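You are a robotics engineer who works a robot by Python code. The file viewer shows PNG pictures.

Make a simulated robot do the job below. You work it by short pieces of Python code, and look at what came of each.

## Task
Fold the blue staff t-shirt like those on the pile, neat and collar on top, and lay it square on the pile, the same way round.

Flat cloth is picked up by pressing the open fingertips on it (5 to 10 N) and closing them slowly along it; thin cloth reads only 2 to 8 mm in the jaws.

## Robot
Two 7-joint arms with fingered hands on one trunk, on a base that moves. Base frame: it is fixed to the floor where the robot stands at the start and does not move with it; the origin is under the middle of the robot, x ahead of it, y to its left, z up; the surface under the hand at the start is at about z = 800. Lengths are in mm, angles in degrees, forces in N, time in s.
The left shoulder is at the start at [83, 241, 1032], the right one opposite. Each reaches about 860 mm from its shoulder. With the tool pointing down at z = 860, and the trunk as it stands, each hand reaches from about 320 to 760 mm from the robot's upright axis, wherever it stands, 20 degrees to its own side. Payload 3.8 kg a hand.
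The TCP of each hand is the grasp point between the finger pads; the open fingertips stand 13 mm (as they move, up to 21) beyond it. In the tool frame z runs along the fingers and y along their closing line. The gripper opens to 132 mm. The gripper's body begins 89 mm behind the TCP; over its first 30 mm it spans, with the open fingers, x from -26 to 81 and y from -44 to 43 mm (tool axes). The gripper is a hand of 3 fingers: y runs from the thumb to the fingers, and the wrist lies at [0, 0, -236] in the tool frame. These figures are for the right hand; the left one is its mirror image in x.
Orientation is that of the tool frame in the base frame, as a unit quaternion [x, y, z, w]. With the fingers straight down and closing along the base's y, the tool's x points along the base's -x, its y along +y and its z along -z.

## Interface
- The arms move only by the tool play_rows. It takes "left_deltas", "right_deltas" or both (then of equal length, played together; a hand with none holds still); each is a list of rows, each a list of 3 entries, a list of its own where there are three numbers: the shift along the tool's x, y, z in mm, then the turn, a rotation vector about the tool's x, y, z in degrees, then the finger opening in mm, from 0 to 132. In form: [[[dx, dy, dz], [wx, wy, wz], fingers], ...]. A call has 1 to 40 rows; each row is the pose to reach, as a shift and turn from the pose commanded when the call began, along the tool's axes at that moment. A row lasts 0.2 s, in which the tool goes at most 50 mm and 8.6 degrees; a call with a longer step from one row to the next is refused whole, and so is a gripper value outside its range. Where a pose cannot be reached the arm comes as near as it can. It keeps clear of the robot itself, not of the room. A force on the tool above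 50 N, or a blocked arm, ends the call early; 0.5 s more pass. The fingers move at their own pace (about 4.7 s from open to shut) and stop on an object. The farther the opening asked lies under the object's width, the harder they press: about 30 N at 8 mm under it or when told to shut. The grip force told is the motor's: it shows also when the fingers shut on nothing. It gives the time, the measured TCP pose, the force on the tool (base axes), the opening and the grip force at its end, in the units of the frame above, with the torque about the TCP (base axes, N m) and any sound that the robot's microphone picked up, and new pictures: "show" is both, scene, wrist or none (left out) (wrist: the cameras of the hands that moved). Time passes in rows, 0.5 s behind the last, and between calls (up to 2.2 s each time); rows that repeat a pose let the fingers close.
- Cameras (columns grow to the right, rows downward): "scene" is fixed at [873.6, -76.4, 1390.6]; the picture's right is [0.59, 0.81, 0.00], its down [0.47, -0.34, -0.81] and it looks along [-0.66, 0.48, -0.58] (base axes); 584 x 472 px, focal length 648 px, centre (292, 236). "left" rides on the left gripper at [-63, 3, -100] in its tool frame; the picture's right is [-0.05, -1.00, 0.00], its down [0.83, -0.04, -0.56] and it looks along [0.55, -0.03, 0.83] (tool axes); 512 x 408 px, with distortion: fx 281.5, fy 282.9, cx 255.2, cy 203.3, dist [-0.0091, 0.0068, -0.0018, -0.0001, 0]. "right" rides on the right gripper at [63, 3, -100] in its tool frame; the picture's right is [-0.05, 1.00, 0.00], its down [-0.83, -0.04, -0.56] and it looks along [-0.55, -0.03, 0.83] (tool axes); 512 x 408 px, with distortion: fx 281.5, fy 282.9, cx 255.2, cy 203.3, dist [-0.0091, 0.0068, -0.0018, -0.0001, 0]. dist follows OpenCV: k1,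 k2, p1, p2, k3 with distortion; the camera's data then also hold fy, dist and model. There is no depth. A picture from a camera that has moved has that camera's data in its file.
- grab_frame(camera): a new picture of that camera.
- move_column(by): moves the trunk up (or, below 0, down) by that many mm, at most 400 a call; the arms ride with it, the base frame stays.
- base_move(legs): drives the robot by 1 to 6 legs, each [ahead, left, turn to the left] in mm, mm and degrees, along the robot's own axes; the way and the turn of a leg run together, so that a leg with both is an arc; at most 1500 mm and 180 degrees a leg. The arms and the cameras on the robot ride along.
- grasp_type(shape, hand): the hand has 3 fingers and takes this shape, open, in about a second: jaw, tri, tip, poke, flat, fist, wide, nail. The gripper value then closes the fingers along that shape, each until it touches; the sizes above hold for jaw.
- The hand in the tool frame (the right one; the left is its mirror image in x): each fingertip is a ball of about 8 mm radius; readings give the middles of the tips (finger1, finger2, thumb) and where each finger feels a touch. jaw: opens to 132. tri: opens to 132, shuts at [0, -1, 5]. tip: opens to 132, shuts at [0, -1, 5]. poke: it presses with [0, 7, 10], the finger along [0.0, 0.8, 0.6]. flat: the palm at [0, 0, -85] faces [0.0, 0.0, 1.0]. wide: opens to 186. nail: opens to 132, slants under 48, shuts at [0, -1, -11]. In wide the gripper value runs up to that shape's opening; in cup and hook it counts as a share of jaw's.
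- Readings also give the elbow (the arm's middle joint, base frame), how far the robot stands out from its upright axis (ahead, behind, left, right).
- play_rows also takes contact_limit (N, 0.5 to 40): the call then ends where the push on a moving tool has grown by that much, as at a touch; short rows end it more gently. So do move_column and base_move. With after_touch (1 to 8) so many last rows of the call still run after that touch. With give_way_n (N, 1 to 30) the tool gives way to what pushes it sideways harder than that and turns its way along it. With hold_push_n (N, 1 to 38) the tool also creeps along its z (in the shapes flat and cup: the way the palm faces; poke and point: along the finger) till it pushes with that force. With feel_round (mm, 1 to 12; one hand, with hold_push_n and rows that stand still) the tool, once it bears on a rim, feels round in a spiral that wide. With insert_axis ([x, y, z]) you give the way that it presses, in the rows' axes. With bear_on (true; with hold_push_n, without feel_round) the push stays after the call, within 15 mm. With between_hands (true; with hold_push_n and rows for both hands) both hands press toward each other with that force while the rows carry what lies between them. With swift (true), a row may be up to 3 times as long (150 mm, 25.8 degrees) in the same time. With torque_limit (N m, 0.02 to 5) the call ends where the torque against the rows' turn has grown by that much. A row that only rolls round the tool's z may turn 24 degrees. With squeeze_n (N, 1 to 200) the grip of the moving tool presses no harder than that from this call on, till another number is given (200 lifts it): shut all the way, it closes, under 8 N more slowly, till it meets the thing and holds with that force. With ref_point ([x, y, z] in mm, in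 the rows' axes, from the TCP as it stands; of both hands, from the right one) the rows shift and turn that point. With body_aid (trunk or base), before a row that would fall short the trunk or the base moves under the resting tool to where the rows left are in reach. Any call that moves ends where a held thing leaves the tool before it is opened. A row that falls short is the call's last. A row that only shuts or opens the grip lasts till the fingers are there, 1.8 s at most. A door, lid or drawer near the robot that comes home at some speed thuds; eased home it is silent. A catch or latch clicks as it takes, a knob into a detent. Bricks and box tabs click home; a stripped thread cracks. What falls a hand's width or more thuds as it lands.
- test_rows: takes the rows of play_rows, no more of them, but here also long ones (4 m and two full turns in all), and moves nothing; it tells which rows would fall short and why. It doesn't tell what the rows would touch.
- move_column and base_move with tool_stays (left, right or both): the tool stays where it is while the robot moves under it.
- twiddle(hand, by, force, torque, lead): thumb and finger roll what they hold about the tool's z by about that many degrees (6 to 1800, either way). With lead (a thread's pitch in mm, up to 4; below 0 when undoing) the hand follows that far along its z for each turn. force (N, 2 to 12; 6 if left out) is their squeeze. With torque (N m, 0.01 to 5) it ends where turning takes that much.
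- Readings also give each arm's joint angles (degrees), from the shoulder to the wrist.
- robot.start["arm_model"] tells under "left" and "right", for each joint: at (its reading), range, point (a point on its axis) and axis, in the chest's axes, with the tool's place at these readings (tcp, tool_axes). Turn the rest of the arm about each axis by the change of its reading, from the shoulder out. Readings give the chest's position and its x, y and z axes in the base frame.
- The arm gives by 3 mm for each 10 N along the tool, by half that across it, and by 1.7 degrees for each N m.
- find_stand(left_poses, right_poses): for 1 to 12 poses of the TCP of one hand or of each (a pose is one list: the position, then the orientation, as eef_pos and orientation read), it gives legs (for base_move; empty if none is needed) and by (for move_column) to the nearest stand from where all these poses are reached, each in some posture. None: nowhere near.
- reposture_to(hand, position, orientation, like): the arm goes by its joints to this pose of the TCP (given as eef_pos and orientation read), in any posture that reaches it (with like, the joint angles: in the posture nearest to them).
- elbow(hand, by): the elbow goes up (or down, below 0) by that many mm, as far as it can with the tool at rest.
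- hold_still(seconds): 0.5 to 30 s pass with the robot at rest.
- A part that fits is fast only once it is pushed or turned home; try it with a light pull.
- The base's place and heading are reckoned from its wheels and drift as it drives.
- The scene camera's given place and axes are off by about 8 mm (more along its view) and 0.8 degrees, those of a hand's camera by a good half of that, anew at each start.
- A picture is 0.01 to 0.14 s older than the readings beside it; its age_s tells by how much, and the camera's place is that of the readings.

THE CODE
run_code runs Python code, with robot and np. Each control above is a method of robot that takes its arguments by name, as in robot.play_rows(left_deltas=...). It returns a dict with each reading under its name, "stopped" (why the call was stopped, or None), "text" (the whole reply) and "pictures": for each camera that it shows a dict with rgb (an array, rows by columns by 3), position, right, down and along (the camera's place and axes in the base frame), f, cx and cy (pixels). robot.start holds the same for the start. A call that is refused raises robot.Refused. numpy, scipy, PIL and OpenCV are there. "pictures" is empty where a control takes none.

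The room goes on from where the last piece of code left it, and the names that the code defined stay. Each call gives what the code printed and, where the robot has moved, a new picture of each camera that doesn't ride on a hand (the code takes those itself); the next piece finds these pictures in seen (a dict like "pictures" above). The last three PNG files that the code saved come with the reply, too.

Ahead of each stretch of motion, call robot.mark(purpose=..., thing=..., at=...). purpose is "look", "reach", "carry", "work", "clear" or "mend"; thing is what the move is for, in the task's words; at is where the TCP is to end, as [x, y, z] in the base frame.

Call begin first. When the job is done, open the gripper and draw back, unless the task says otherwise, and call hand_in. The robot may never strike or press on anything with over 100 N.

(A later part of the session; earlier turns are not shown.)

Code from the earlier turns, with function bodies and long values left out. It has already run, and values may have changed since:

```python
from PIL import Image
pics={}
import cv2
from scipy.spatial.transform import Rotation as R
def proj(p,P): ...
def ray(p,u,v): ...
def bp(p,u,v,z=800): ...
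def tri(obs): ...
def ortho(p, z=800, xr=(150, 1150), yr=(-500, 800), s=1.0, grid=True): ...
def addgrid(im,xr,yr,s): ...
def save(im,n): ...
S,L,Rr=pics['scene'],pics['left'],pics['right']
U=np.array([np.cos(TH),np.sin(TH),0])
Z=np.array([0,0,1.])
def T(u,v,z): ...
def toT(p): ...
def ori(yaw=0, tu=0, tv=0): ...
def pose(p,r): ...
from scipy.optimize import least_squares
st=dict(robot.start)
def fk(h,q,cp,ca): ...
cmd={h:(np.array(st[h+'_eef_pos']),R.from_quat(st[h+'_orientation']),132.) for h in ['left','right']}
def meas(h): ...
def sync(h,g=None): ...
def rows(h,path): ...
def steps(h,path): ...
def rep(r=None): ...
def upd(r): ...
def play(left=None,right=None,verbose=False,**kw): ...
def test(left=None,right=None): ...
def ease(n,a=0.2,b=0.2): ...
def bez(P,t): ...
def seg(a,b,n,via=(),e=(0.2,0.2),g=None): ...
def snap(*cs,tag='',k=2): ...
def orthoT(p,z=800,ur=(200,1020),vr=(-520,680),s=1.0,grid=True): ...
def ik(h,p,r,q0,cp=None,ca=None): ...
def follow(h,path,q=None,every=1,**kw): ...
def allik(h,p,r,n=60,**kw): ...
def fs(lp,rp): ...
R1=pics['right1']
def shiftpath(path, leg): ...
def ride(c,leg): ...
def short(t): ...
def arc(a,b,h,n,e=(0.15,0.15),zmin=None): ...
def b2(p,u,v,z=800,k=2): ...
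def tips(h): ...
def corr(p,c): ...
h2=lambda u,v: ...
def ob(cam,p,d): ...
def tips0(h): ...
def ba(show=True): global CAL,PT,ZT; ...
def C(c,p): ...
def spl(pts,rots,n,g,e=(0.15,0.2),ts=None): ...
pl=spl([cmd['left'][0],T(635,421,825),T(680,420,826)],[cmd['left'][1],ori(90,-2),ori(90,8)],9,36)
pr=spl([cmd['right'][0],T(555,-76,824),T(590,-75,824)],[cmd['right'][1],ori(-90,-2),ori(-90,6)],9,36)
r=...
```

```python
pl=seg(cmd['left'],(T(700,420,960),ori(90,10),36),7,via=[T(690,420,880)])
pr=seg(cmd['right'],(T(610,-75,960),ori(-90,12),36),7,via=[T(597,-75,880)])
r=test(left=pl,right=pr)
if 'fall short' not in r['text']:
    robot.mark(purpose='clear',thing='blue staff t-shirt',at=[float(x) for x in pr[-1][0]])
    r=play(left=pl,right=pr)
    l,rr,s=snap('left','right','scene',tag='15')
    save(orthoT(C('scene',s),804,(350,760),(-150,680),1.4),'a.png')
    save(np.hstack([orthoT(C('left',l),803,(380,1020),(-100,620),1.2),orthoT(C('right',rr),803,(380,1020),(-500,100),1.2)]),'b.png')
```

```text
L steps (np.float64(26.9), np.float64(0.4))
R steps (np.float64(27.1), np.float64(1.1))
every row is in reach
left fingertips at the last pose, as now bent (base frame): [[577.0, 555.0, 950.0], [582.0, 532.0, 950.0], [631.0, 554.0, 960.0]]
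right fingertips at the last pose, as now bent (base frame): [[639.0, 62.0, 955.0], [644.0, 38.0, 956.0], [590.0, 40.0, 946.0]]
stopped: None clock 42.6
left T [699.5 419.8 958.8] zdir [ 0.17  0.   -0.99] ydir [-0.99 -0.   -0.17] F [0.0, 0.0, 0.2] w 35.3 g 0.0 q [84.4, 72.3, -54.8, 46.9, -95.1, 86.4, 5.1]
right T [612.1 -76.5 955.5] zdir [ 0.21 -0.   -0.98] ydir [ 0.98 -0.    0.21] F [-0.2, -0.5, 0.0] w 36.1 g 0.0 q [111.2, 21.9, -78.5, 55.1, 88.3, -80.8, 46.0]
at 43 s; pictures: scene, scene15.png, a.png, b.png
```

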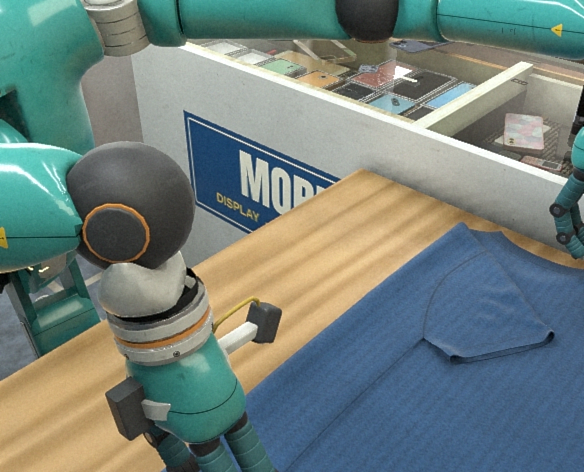

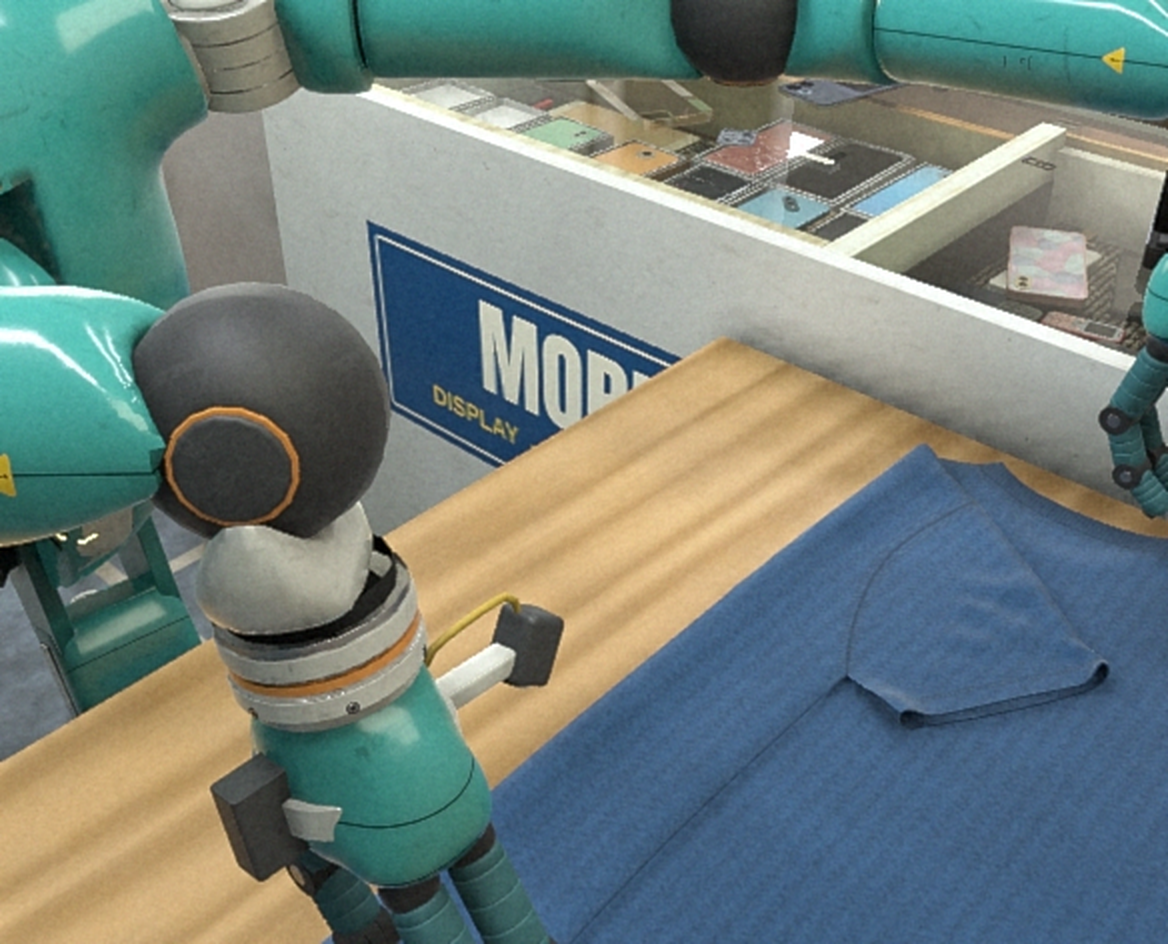

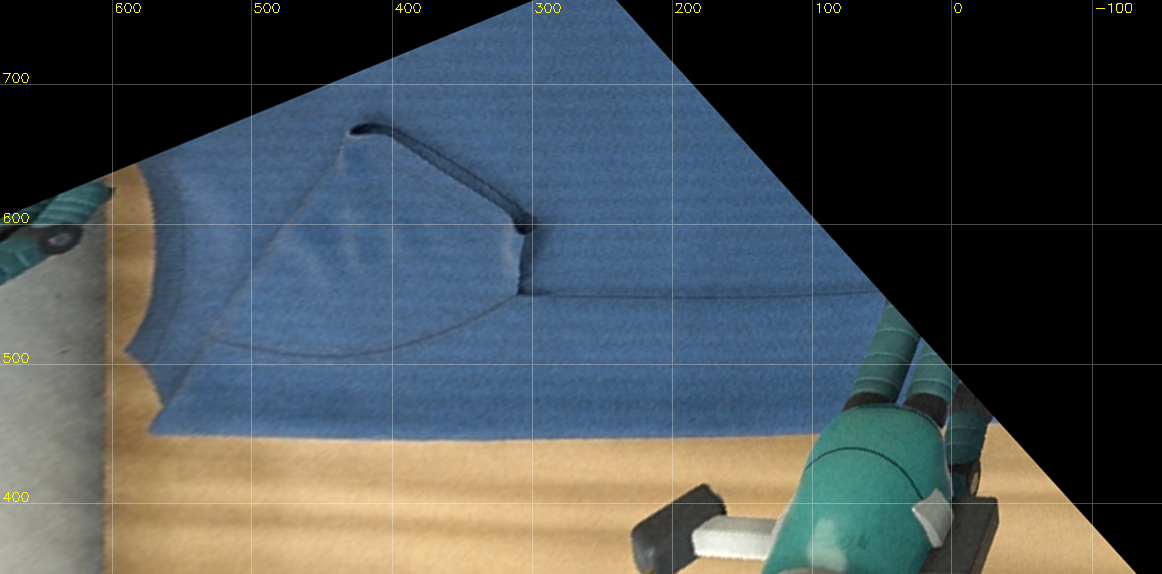

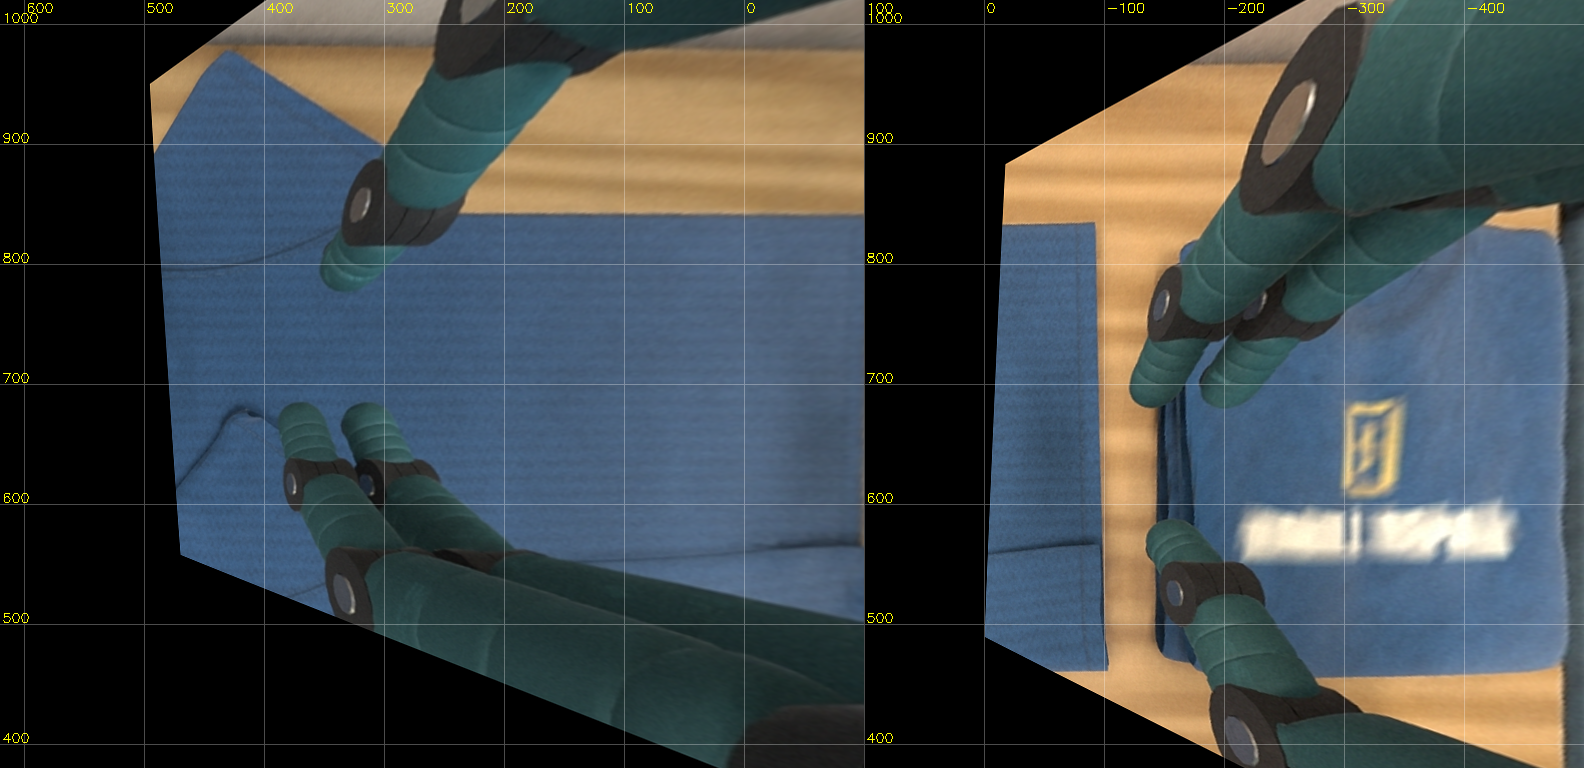

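```python
R15=pics['right15']
for z in range(820,850,3):
    ims=[orthoT(C('right',p),z,(540,690),(-330,-205),1,False).astype(float).mean(2) for p in (Rr,R1,R15)]
    print(z,round(np.corrcoef(ims[1].ravel(),ims[2].ravel())[0,1],3),end='; ')
save(np.hstack([orthoT(C('right',p),833,(430,850),(-460,-80),2) for p in (R1,R15)]),'a.png')
Image.fromarray(R15['rgb']).resize((1024,816),Image.LANCZOS).save('b.png')
Image.fromarray(pics['left15']['rgb']).resize((1024,816),Image.LANCZOS).save('c.png')
```

```text
820 0.758; 823 0.856; 826 0.935; 829 0.976; 832 0.965; 835 0.909; 838 0.824; 841 0.731; 844 0.65; 847 0.579;
at 43 s; pictures: a.png, b.png, c.png
```

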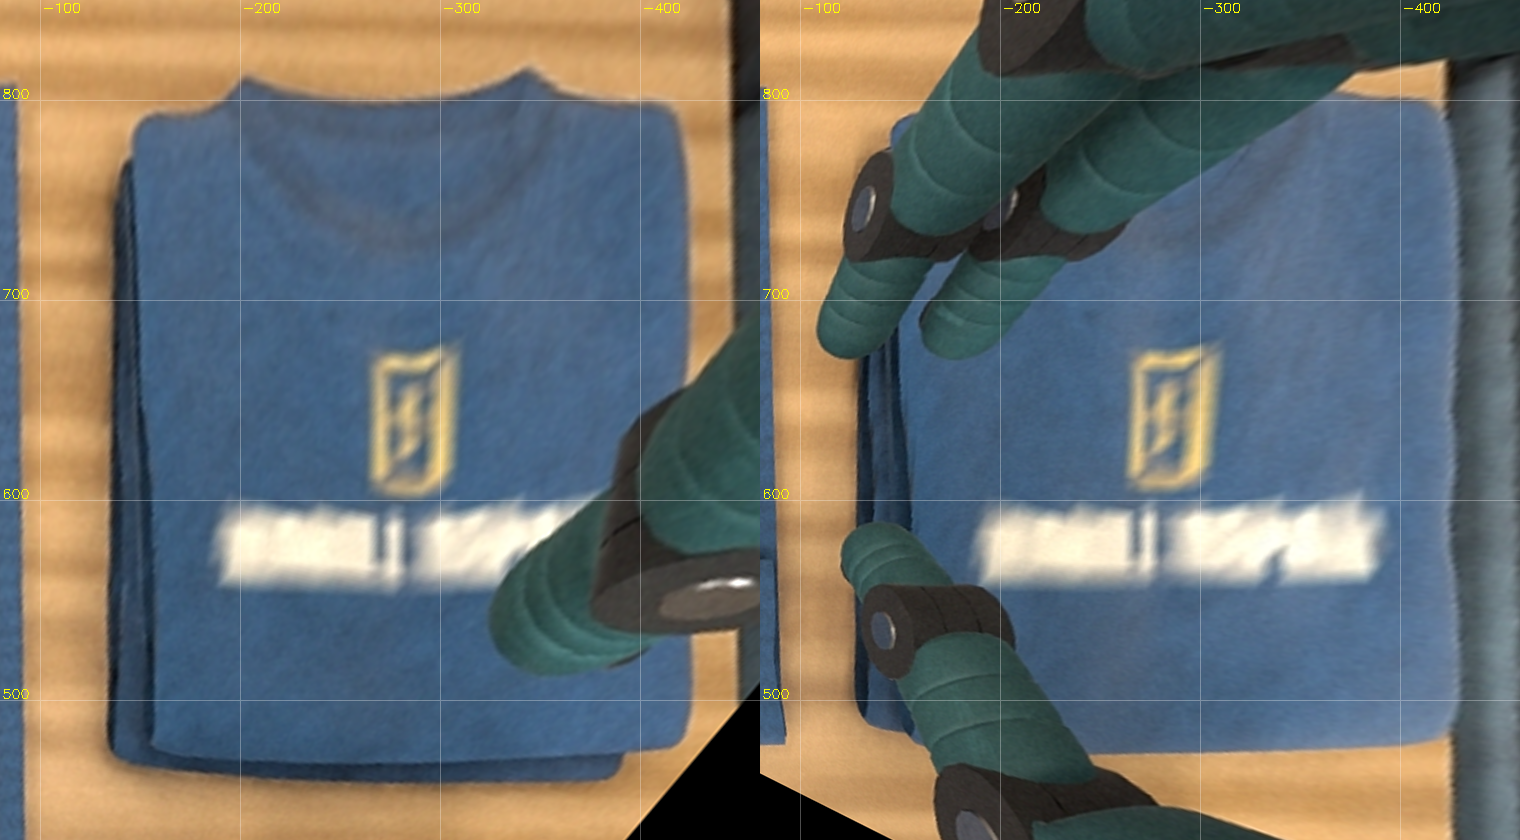

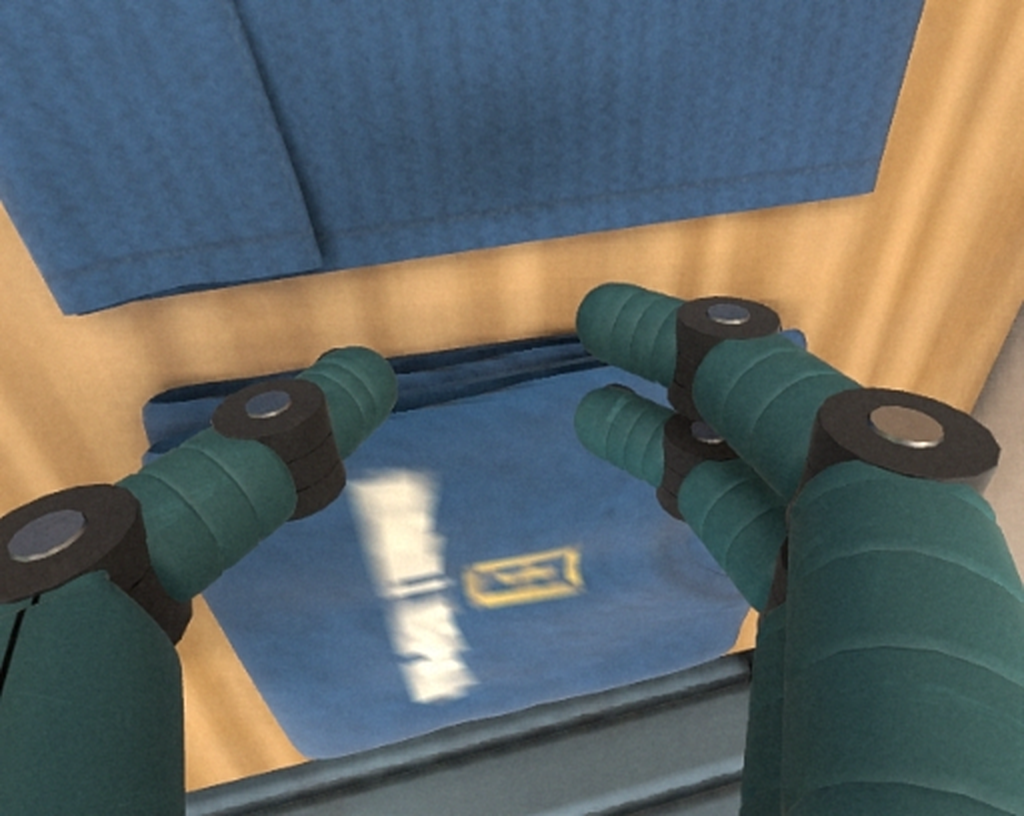

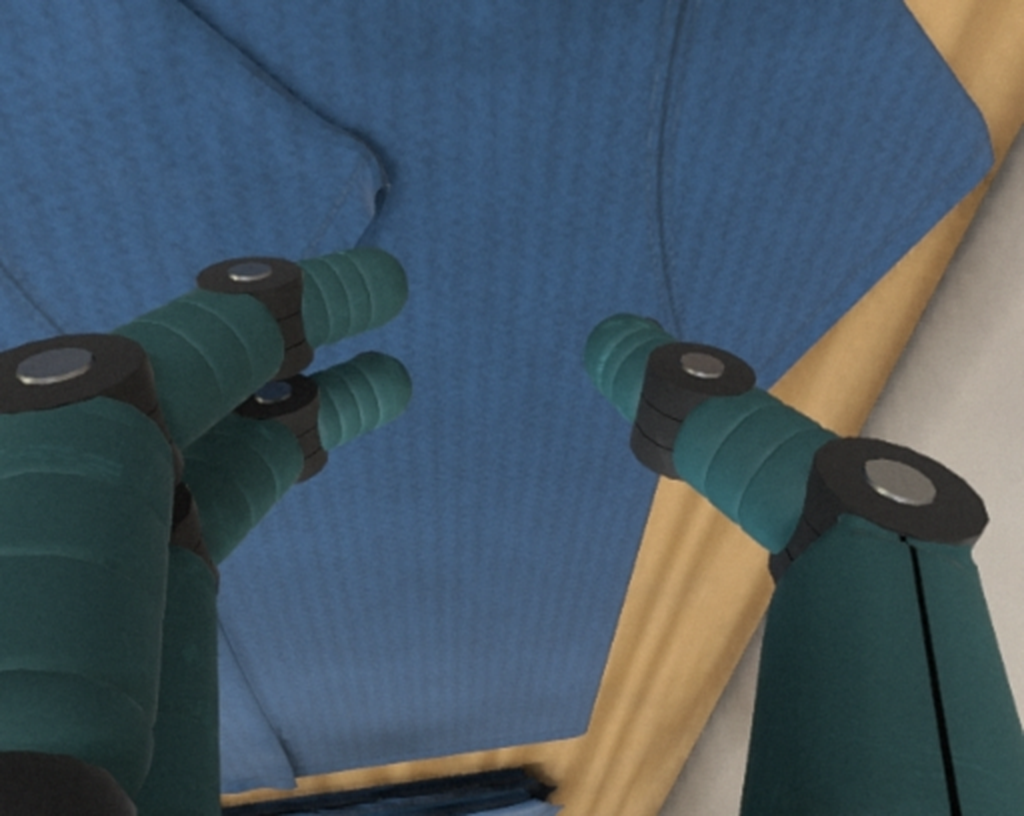

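```python
b=T(172,185,0); x,y,hd=st['robot x, y, heading']
leg=[float(b[0]-x),float(b[1]-y),3.3]; print(leg)
robot.mark(purpose='reach',thing='far side of the blue staff t-shirt',at=[float(v) for v in cmd['right'][0]])
r=robot.base_move(legs=[leg],tool_stays='both'); upd(r); sync('left'); sync('right'); print(r['text']); rep()
l,rr,s=snap('left','right','scene',tag='16')
```

```text
[133.51568458515166, 217.31644864083643, 3.3]
clock: 48.5
left_eef_pos: [599.8, 548.8, 959.2]
left_orientation: [0.772, -0.629, 0.054, -0.07]
left_force: [0.1, -0.1, 0.1]
left_ft_torque: [0.0, 0.01, -0.02]
left_width: 35.3
left_grip_force: 0.1
left_shape: jaw
left_fingertips: [[-11.6, 25.9, 5.2], [12.8, 25.5, 4.9], [-0.3, -27.0, 4.2]]
left_joint angles: [79.2, 78.6, -52.0, 110.2, -95.0, 89.8, 58.2]
left_elbow: [335.1, 736.0, 1164.8]
right_eef_pos: [613.0, 44.9, 955.4]
right_orientation: [0.631, 0.769, 0.077, 0.063]
right_force: [0.0, -0.4, -0.7]
right_ft_torque: [0.08, -0.01, 0.02]
right_width: 36.1
right_grip_force: 0.0
right_shape: jaw
right_fingertips: [[11.2, 26.6, 6.4], [-11.8, 26.5, 4.7], [-0.2, -27.1, 3.5]]
right_joint angles: [101.2, 74.3, -77.9, 117.1, 88.6, -77.4, 58.8]
right_elbow: [429.9, -229.0, 1216.0]
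trunk travel left (down, up): [-443.0, 38.0]
robot x, y, heading: [127.6, 218.3, 3.6]
stands out: [550.0, 280.0, 570.0, 540.0]
chest position: [137.2, 220.2, 1147.6]
chest axes: [[0.9565, 0.0587, -0.2859], [-0.0613, 0.9981, 0.0], [0.2853, 0.0176, 0.9583]]
stopped: None clock 48.5
left T [695.7 420.6 959.2] zdir [ 0.18  0.01 -0.98] ydir [-0.98 -0.01 -0.18] F [0.1, -0.1, 0.1] w 35.3 g 0.1 q [79.2, 78.6, -52.0, 110.2, -95.0, 89.8, 58.2]
right T [609.9 -76.1 955.4] zdir [ 0.2   0.   -0.98] ydir [ 0.98 -0.    0.2 ] F [0.0, -0.4, -0.7] w 36.1 g 0.0 q [101.2, 74.3, -77.9, 117.1, 88.6, -77.4, 58.8]
at 49 s; pictures: scene, left16.png, right16.png, scene16.png
```

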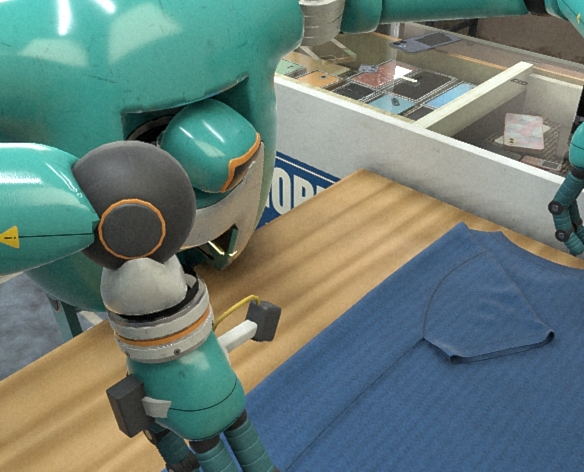

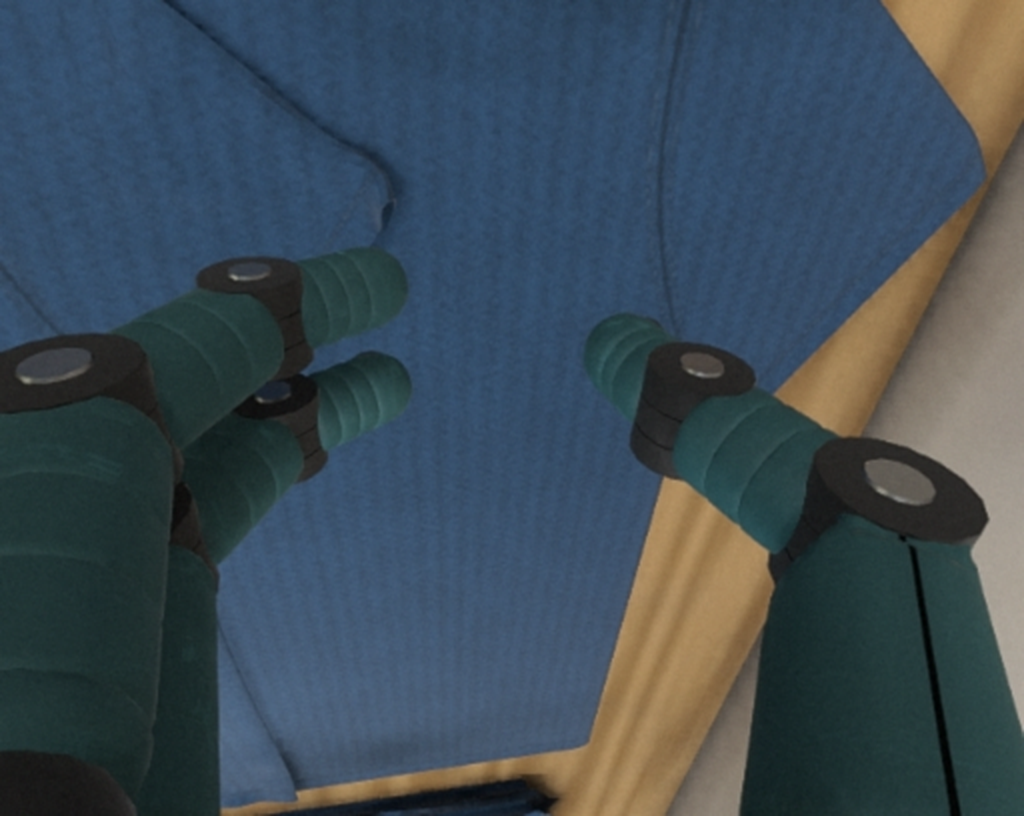

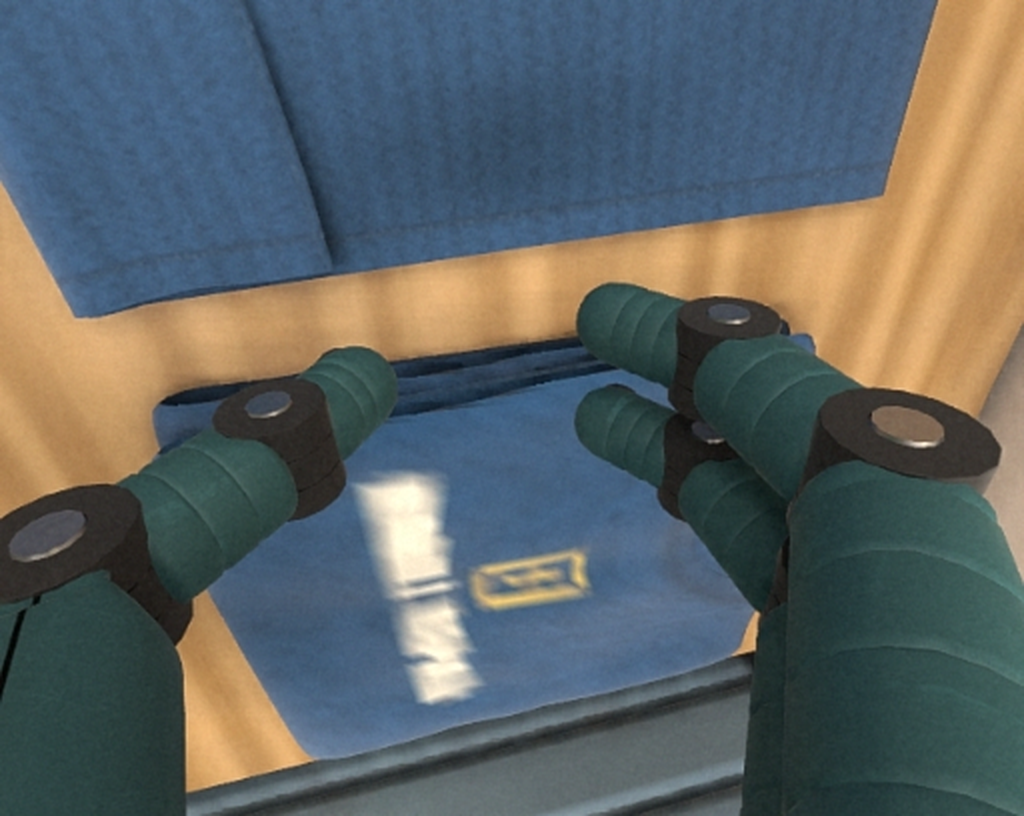

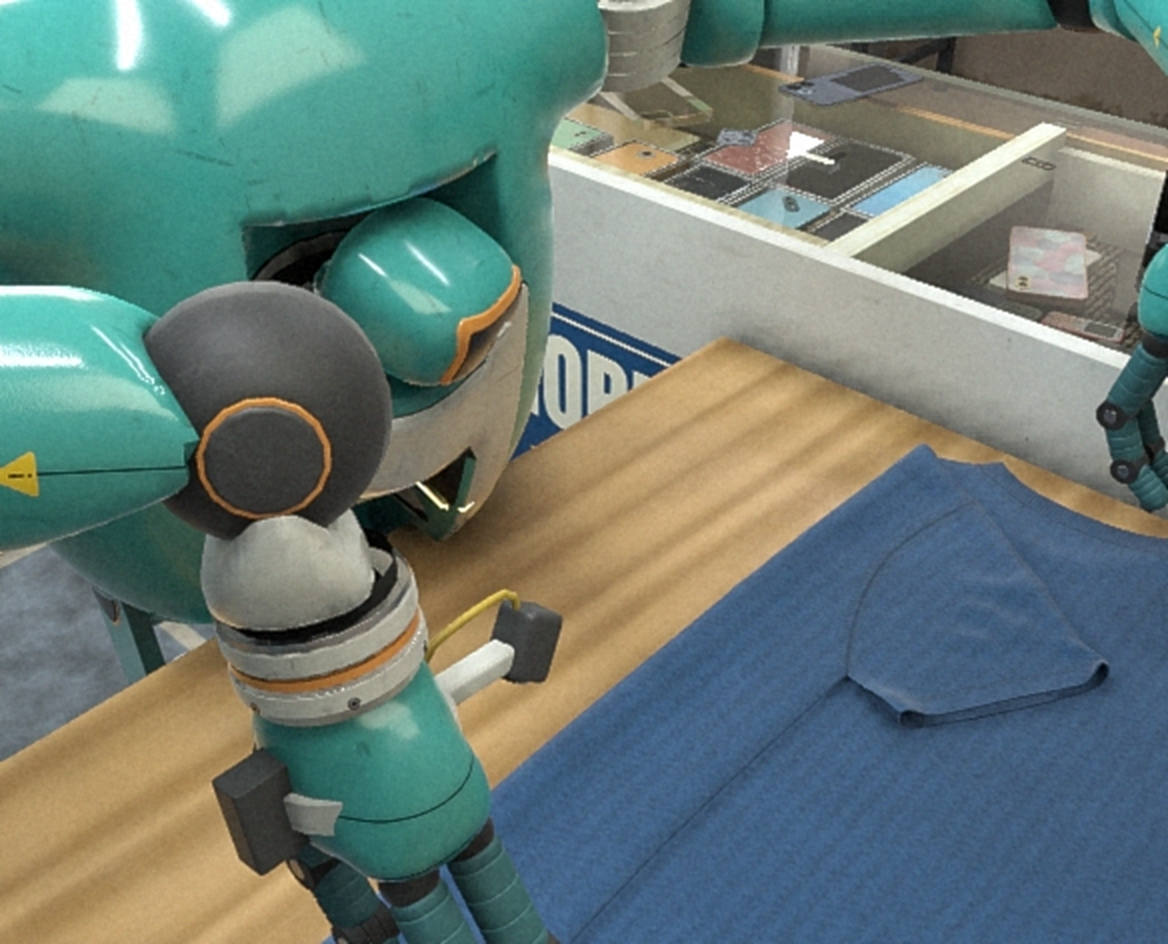

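```python
Sc=C('scene',pics['scene16'])
def bodypt(a,b):
    def f(x):
        p1=x+np.array([-1.2,-2.2,0]); p2=R.from_euler('z',3.6,degrees=True).apply(x)+np.array([127.6,218.3,0])
        return np.r_[proj(Sc,p1)-h2(*a),proj(Sc,p2)-h2(*b)]
    s=least_squares(f,[0,0,850.]); x=s.x
    return x.round(),toT(R.from_euler('z',3.6,degrees=True).apply(x)+np.array([127.6,218.3,0])).round(),s.fun.round(1)
print(bodypt((66,586),(441,540)));print(bodypt((92,314),(525,284)));print(bodypt((60,488),(472,449)))
save(np.hstack([cv2.resize(pics['scene14']['rgb'][130:350,0:160],None,fx=4,fy=4,interpolation=cv2.INTER_CUBIC),cv2.resize(pics['scene16']['rgb'][110:330,140:300],None,fx=4,fy=4,interpolation=cv2.INTER_CUBIC)]),'a.png')
for h,v,y,us in (('left',428,90,(850,865,880,895)),('right',-70,-90,(780,795,810,825))):
    for u in us:
        pa=seg(cmd[h],(T(u,v,812),ori(y),36),10,via=[T(u,v,900)])
        q,e=ik(h,pa[-1][0],pa[-1][1],follow(h,pa,every=100) if 0 else st[h+'_joint angles'])
        print(h,u,q.round(),round(e,1),short(robot.test_rows(**{h+'_deltas':rows(h,pa)})['text'])[:150])
l,rr=C('left',pics['left16']),C('right',pics['right16'])
print('sleeve tip',b2(l,985,178,802),'hem far',b2(l,591,745,802),b2(rr,884,195,802),'fold hem',b2(rr,78,318,804),'flap',b2(rr,331,273,804),'seam',b2(l,662,200,802))
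```

```text
(array([ 94.,  49., 807.]), array([268., 225., 807.]), array([-0.3, -3.7,  0.5,  3.8]))
(array([ 135.,  100., 1014.]), array([ 315.,  270., 1014.]), array([ 0.,  0., -0., -0.]))
(array([129.,  56., 904.]), array([304., 228., 904.]), array([-0.1, -1.6,  0.2,  1.7]))
left 850 [  85.   43.  -61.   38. -100.   83.   19.] 0.0 every row is in reach
left 865 [  89.   36.  -61.   21. -101.   82.   10.] 0.1 every row is in reach
left 880 [ 92.  32. -68.  11. -94.  79.   5.] 9.9 left hand would fall short: row 9, 10 (row 9: the arm is stretched; short by 17.0 mm and 1.0 degrees; the last pose is in reach with the trunk moved b
left 895 [ 92.  32. -73.  11. -89.  78.   5.] 21.6 left hand would fall short: row 8, 9, 10 (row 8: the arm is stretched; short by 21.0 mm and 1.0 degrees; the last pose is in reach with the trunk move
right 780 [ 94.  33. -80.  42.  92. -78.  20.] 0.0 every row is in reach
right 795 [ 95.  27. -79.  29.  92. -79.  14.] 0.1 every row is in reach
right 810 [ 97.  19. -80.  11.  95. -79.   4.] 5.3 right hand would fall short: row 9, 10 (row 9: the arm is stretched; short by 5.0 mm and 0.0 degrees; the last pose is in reach with the trunk moved b
right 825 [ 98.  19. -83.  11.  98. -77.   4.] 17.0 right hand would fall short: row 8, 9, 10 (row 8: the arm is stretched; short by 11.0 mm and 1.0 degrees; the last pose is in reach with the trunk mov
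sleeve tip [979.6 425.9 802. ] hem far [ 849.9 -130.2  802. ] [838.6 -93.7 802. ] fold hem [ 462.9 -104.5  804. ] flap [566.3 -98.5 804. ] seam [802.5 412.3 802. ]
at 49 s; pictures: scene, a.png
```

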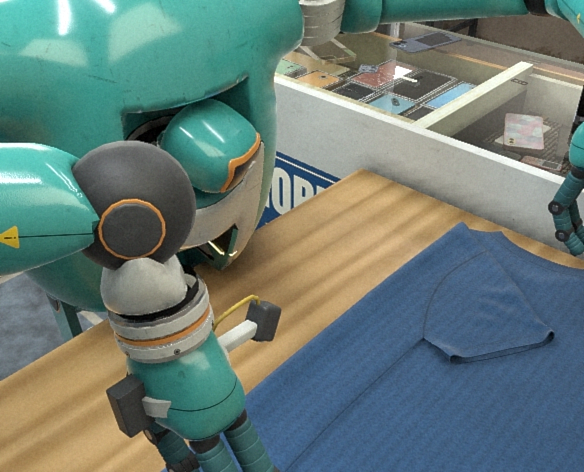

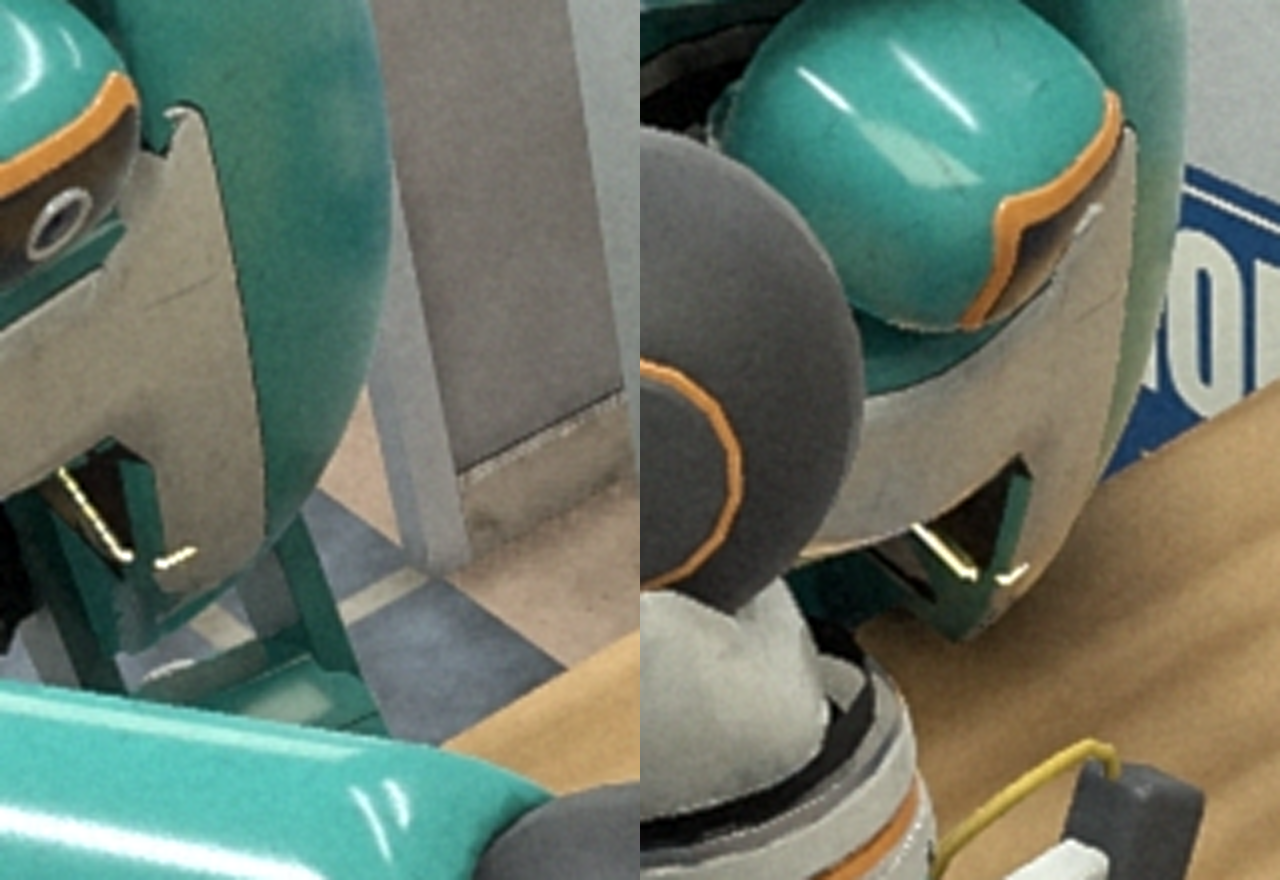

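```python
oL,oR=ori(90,-1.8),ori(-90,-1.8)
a=(T(602,483,821),oL,36); b=(T(575,-25,821),oR,36)
pl=seg(cmd['left'],a,9,via=[T(610,480,900)],e=(0.2,0.35)); pr=seg(cmd['right'],b,9,via=[T(578,-28,900)],e=(0.2,0.35))
r=test(left=pl+seg(a,(a[0]-U*75-Z*7,oL,36),4),right=pr+seg(b,(b[0]-U*75-Z*7,oR,36),4))
if 'fall short' not in r['text']:
    robot.mark(purpose='reach',thing='blue staff t-shirt, to slide it nearer',at=[float(x) for x in b[0]])
    r=play(left=pl,right=pr); tq={h:np.array(st[h+'_ft_torque']) for h in cmd}
    r=play(left=[a]*7,right=[b]*7,hold_push_n=4)
    for h in cmd: print(h,toT(np.array(st[h+'_ft_torque'])-tq[h]).round(2))
    print(st['chest position'])
    l,rr,s=snap('left','right','scene',tag='17')
```

```text
L steps (np.float64(31.5), np.float64(1.8))
R steps (np.float64(23.2), np.float64(2.0))
every row is in reach
left fingertips at the last pose, as now bent (base frame): [[394.0, 584.0, 810.0], [399.0, 560.0, 810.0], [448.0, 582.0, 809.0]]
right fingertips at the last pose, as now bent (base frame): [[518.0, 90.0, 807.0], [523.0, 67.0, 808.0], [469.0, 68.0, 811.0]]
stopped: None clock 50.7
left T [601.8 483.  820.8] zdir [-0.03 -0.   -1.  ] ydir [-1.   -0.    0.03] F [0.1, 0.0, 0.0] w 35.3 g 0.0 q [59.0, 86.4, -56.7, 116.9, -96.1, 75.4, 54.0]
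right T [575.2 -25.7 820.8] zdir [-0.03 -0.   -1.  ] ydir [ 1.   -0.   -0.03] F [-0.3, 0.3, -0.2] w 36.1 g 0.0 q [91.9, 59.2, -85.3, 110.0, 85.0, -74.0, 63.6]
stopped: None clock 52.3
left T [601.6 482.7 814.8] zdir [-0.03  0.   -1.  ] ydir [-1.    0.    0.03] F [-0.1, 0.8, 4.6] w 35.5 g 0.1 q [58.5, 85.8, -57.0, 116.5, -96.9, 75.0, 54.0]
right T [574.9 -25.  813.2] zdir [-0.02 -0.   -1.  ] ydir [ 1.   -0.   -0.02] F [0.7, -0.6, 4.4] w 36.3 g 0.1 q [91.0, 58.7, -85.6, 109.6, 84.0, -73.4, 63.8]
left [-0.03  0.04 -0.03]
right [ 0.08  0.05 -0.01]
[136.7, 220.0, 1147.4]
at 52 s; pictures: scene, left17.png, right17.png, scene17.png
```

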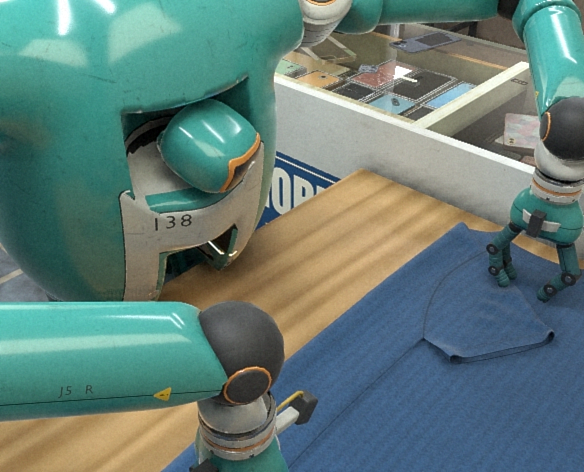

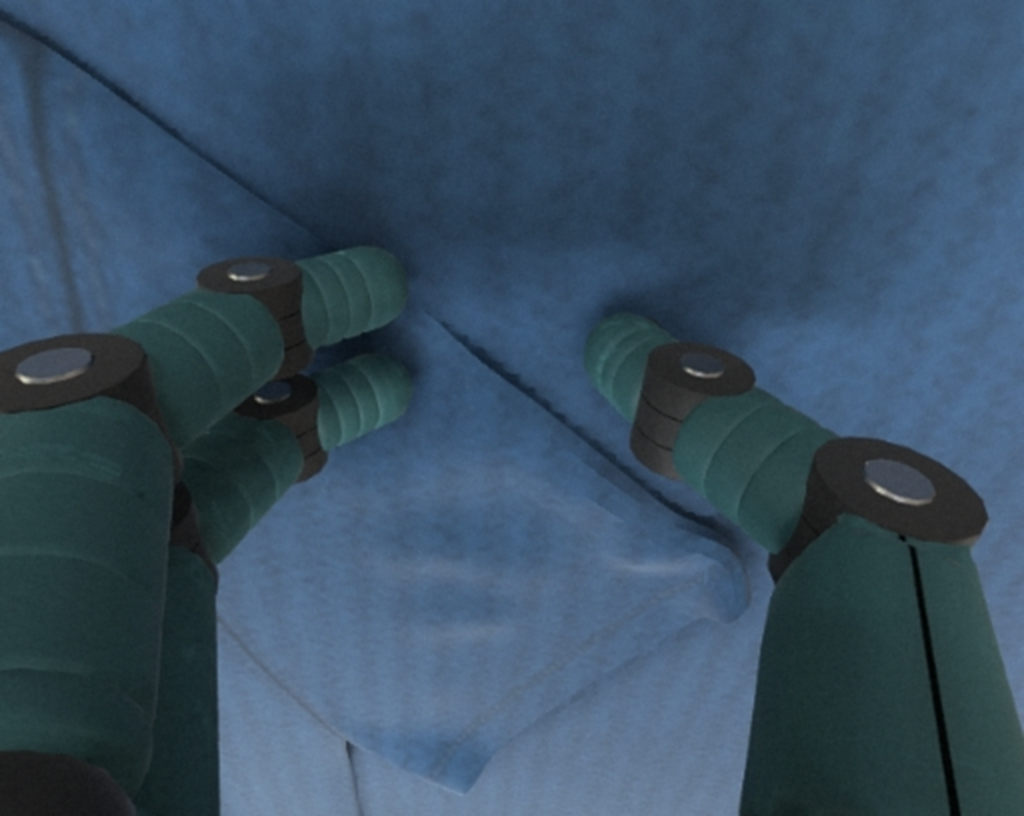

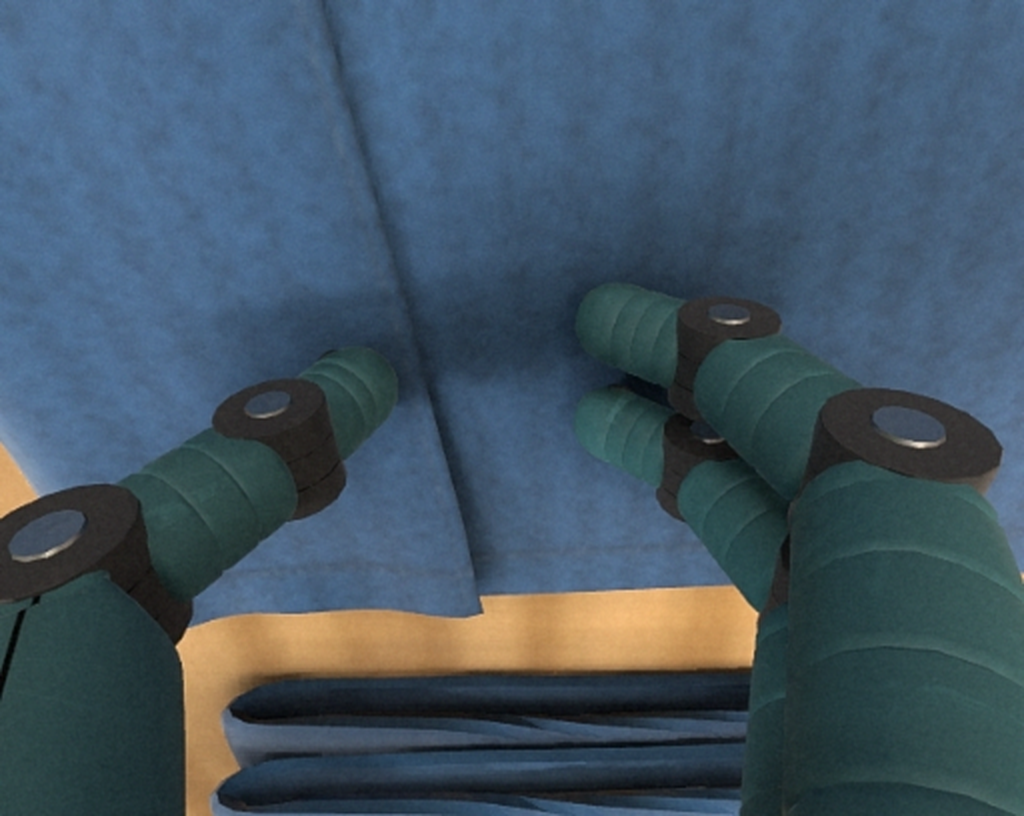

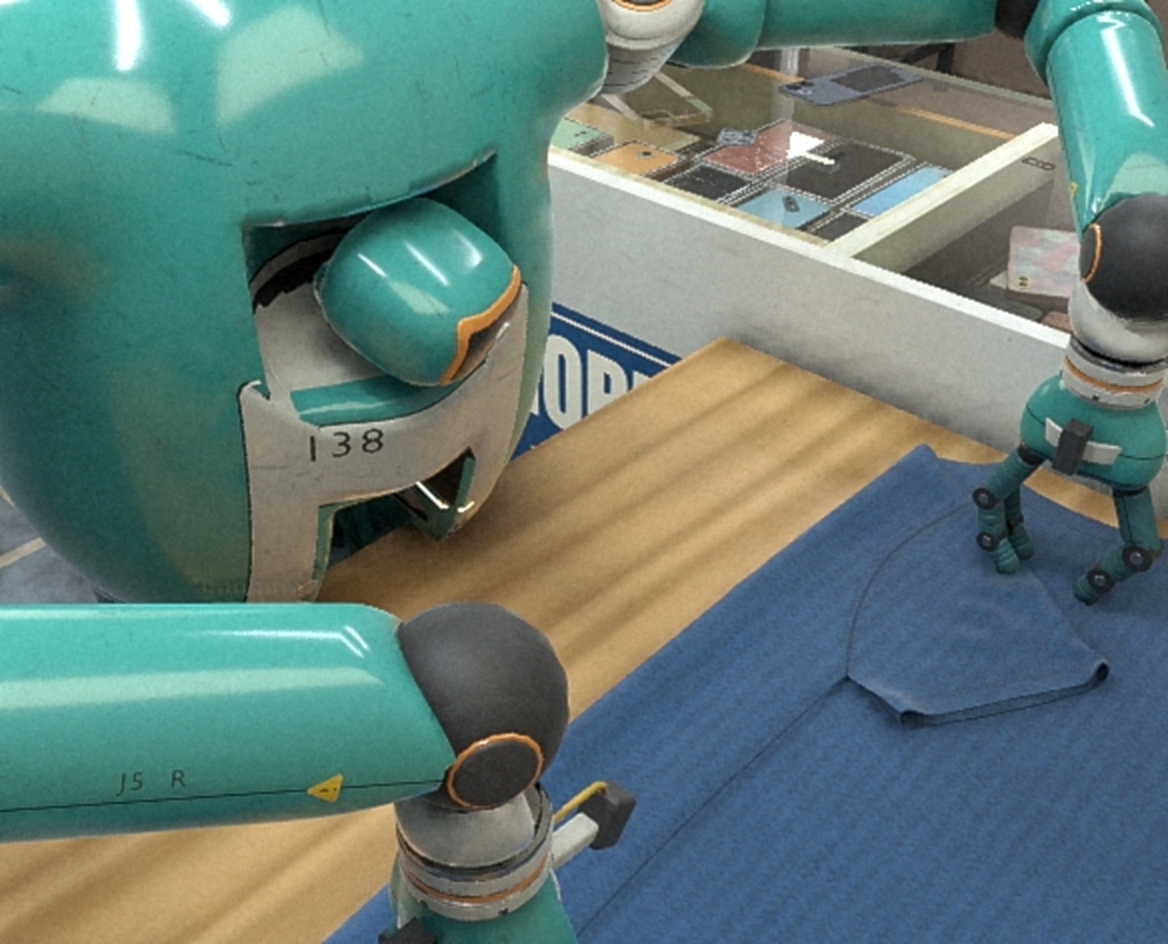

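```python
pl=seg((cmd['left'][0],oL,36),(cmd['left'][0]-U*76,oL,36),12); pr=seg((cmd['right'][0],oR,36),(cmd['right'][0]-U*80,oR,36),12)
robot.mark(purpose='work',thing='slide the blue staff t-shirt nearer',at=[float(x) for x in pr[-1][0]])
r=play(left=pl,right=pr,hold_push_n=4)
l,rr,s=snap('left','right','scene',tag='18')
```

```text
stopped: None clock 55.2
left T [526.4 483.  814.9] zdir [-0.04 -0.   -1.  ] ydir [-1.    0.    0.04] F [1.4, -0.3, 3.1] w 36.5 g 0.2 q [52.1, 94.2, -56.7, 131.5, -99.6, 69.6, 62.0]
right T [495.6 -24.9 814.5] zdir [-0.03  0.   -1.  ] ydir [ 1.   -0.   -0.03] F [1.6, 0.5, 3.5] w 35.3 g 0.0 q [88.2, 64.7, -86.0, 126.8, 78.7, -73.8, 75.2]
at 55 s; pictures: scene, left18.png, right18.png, scene18.png
```

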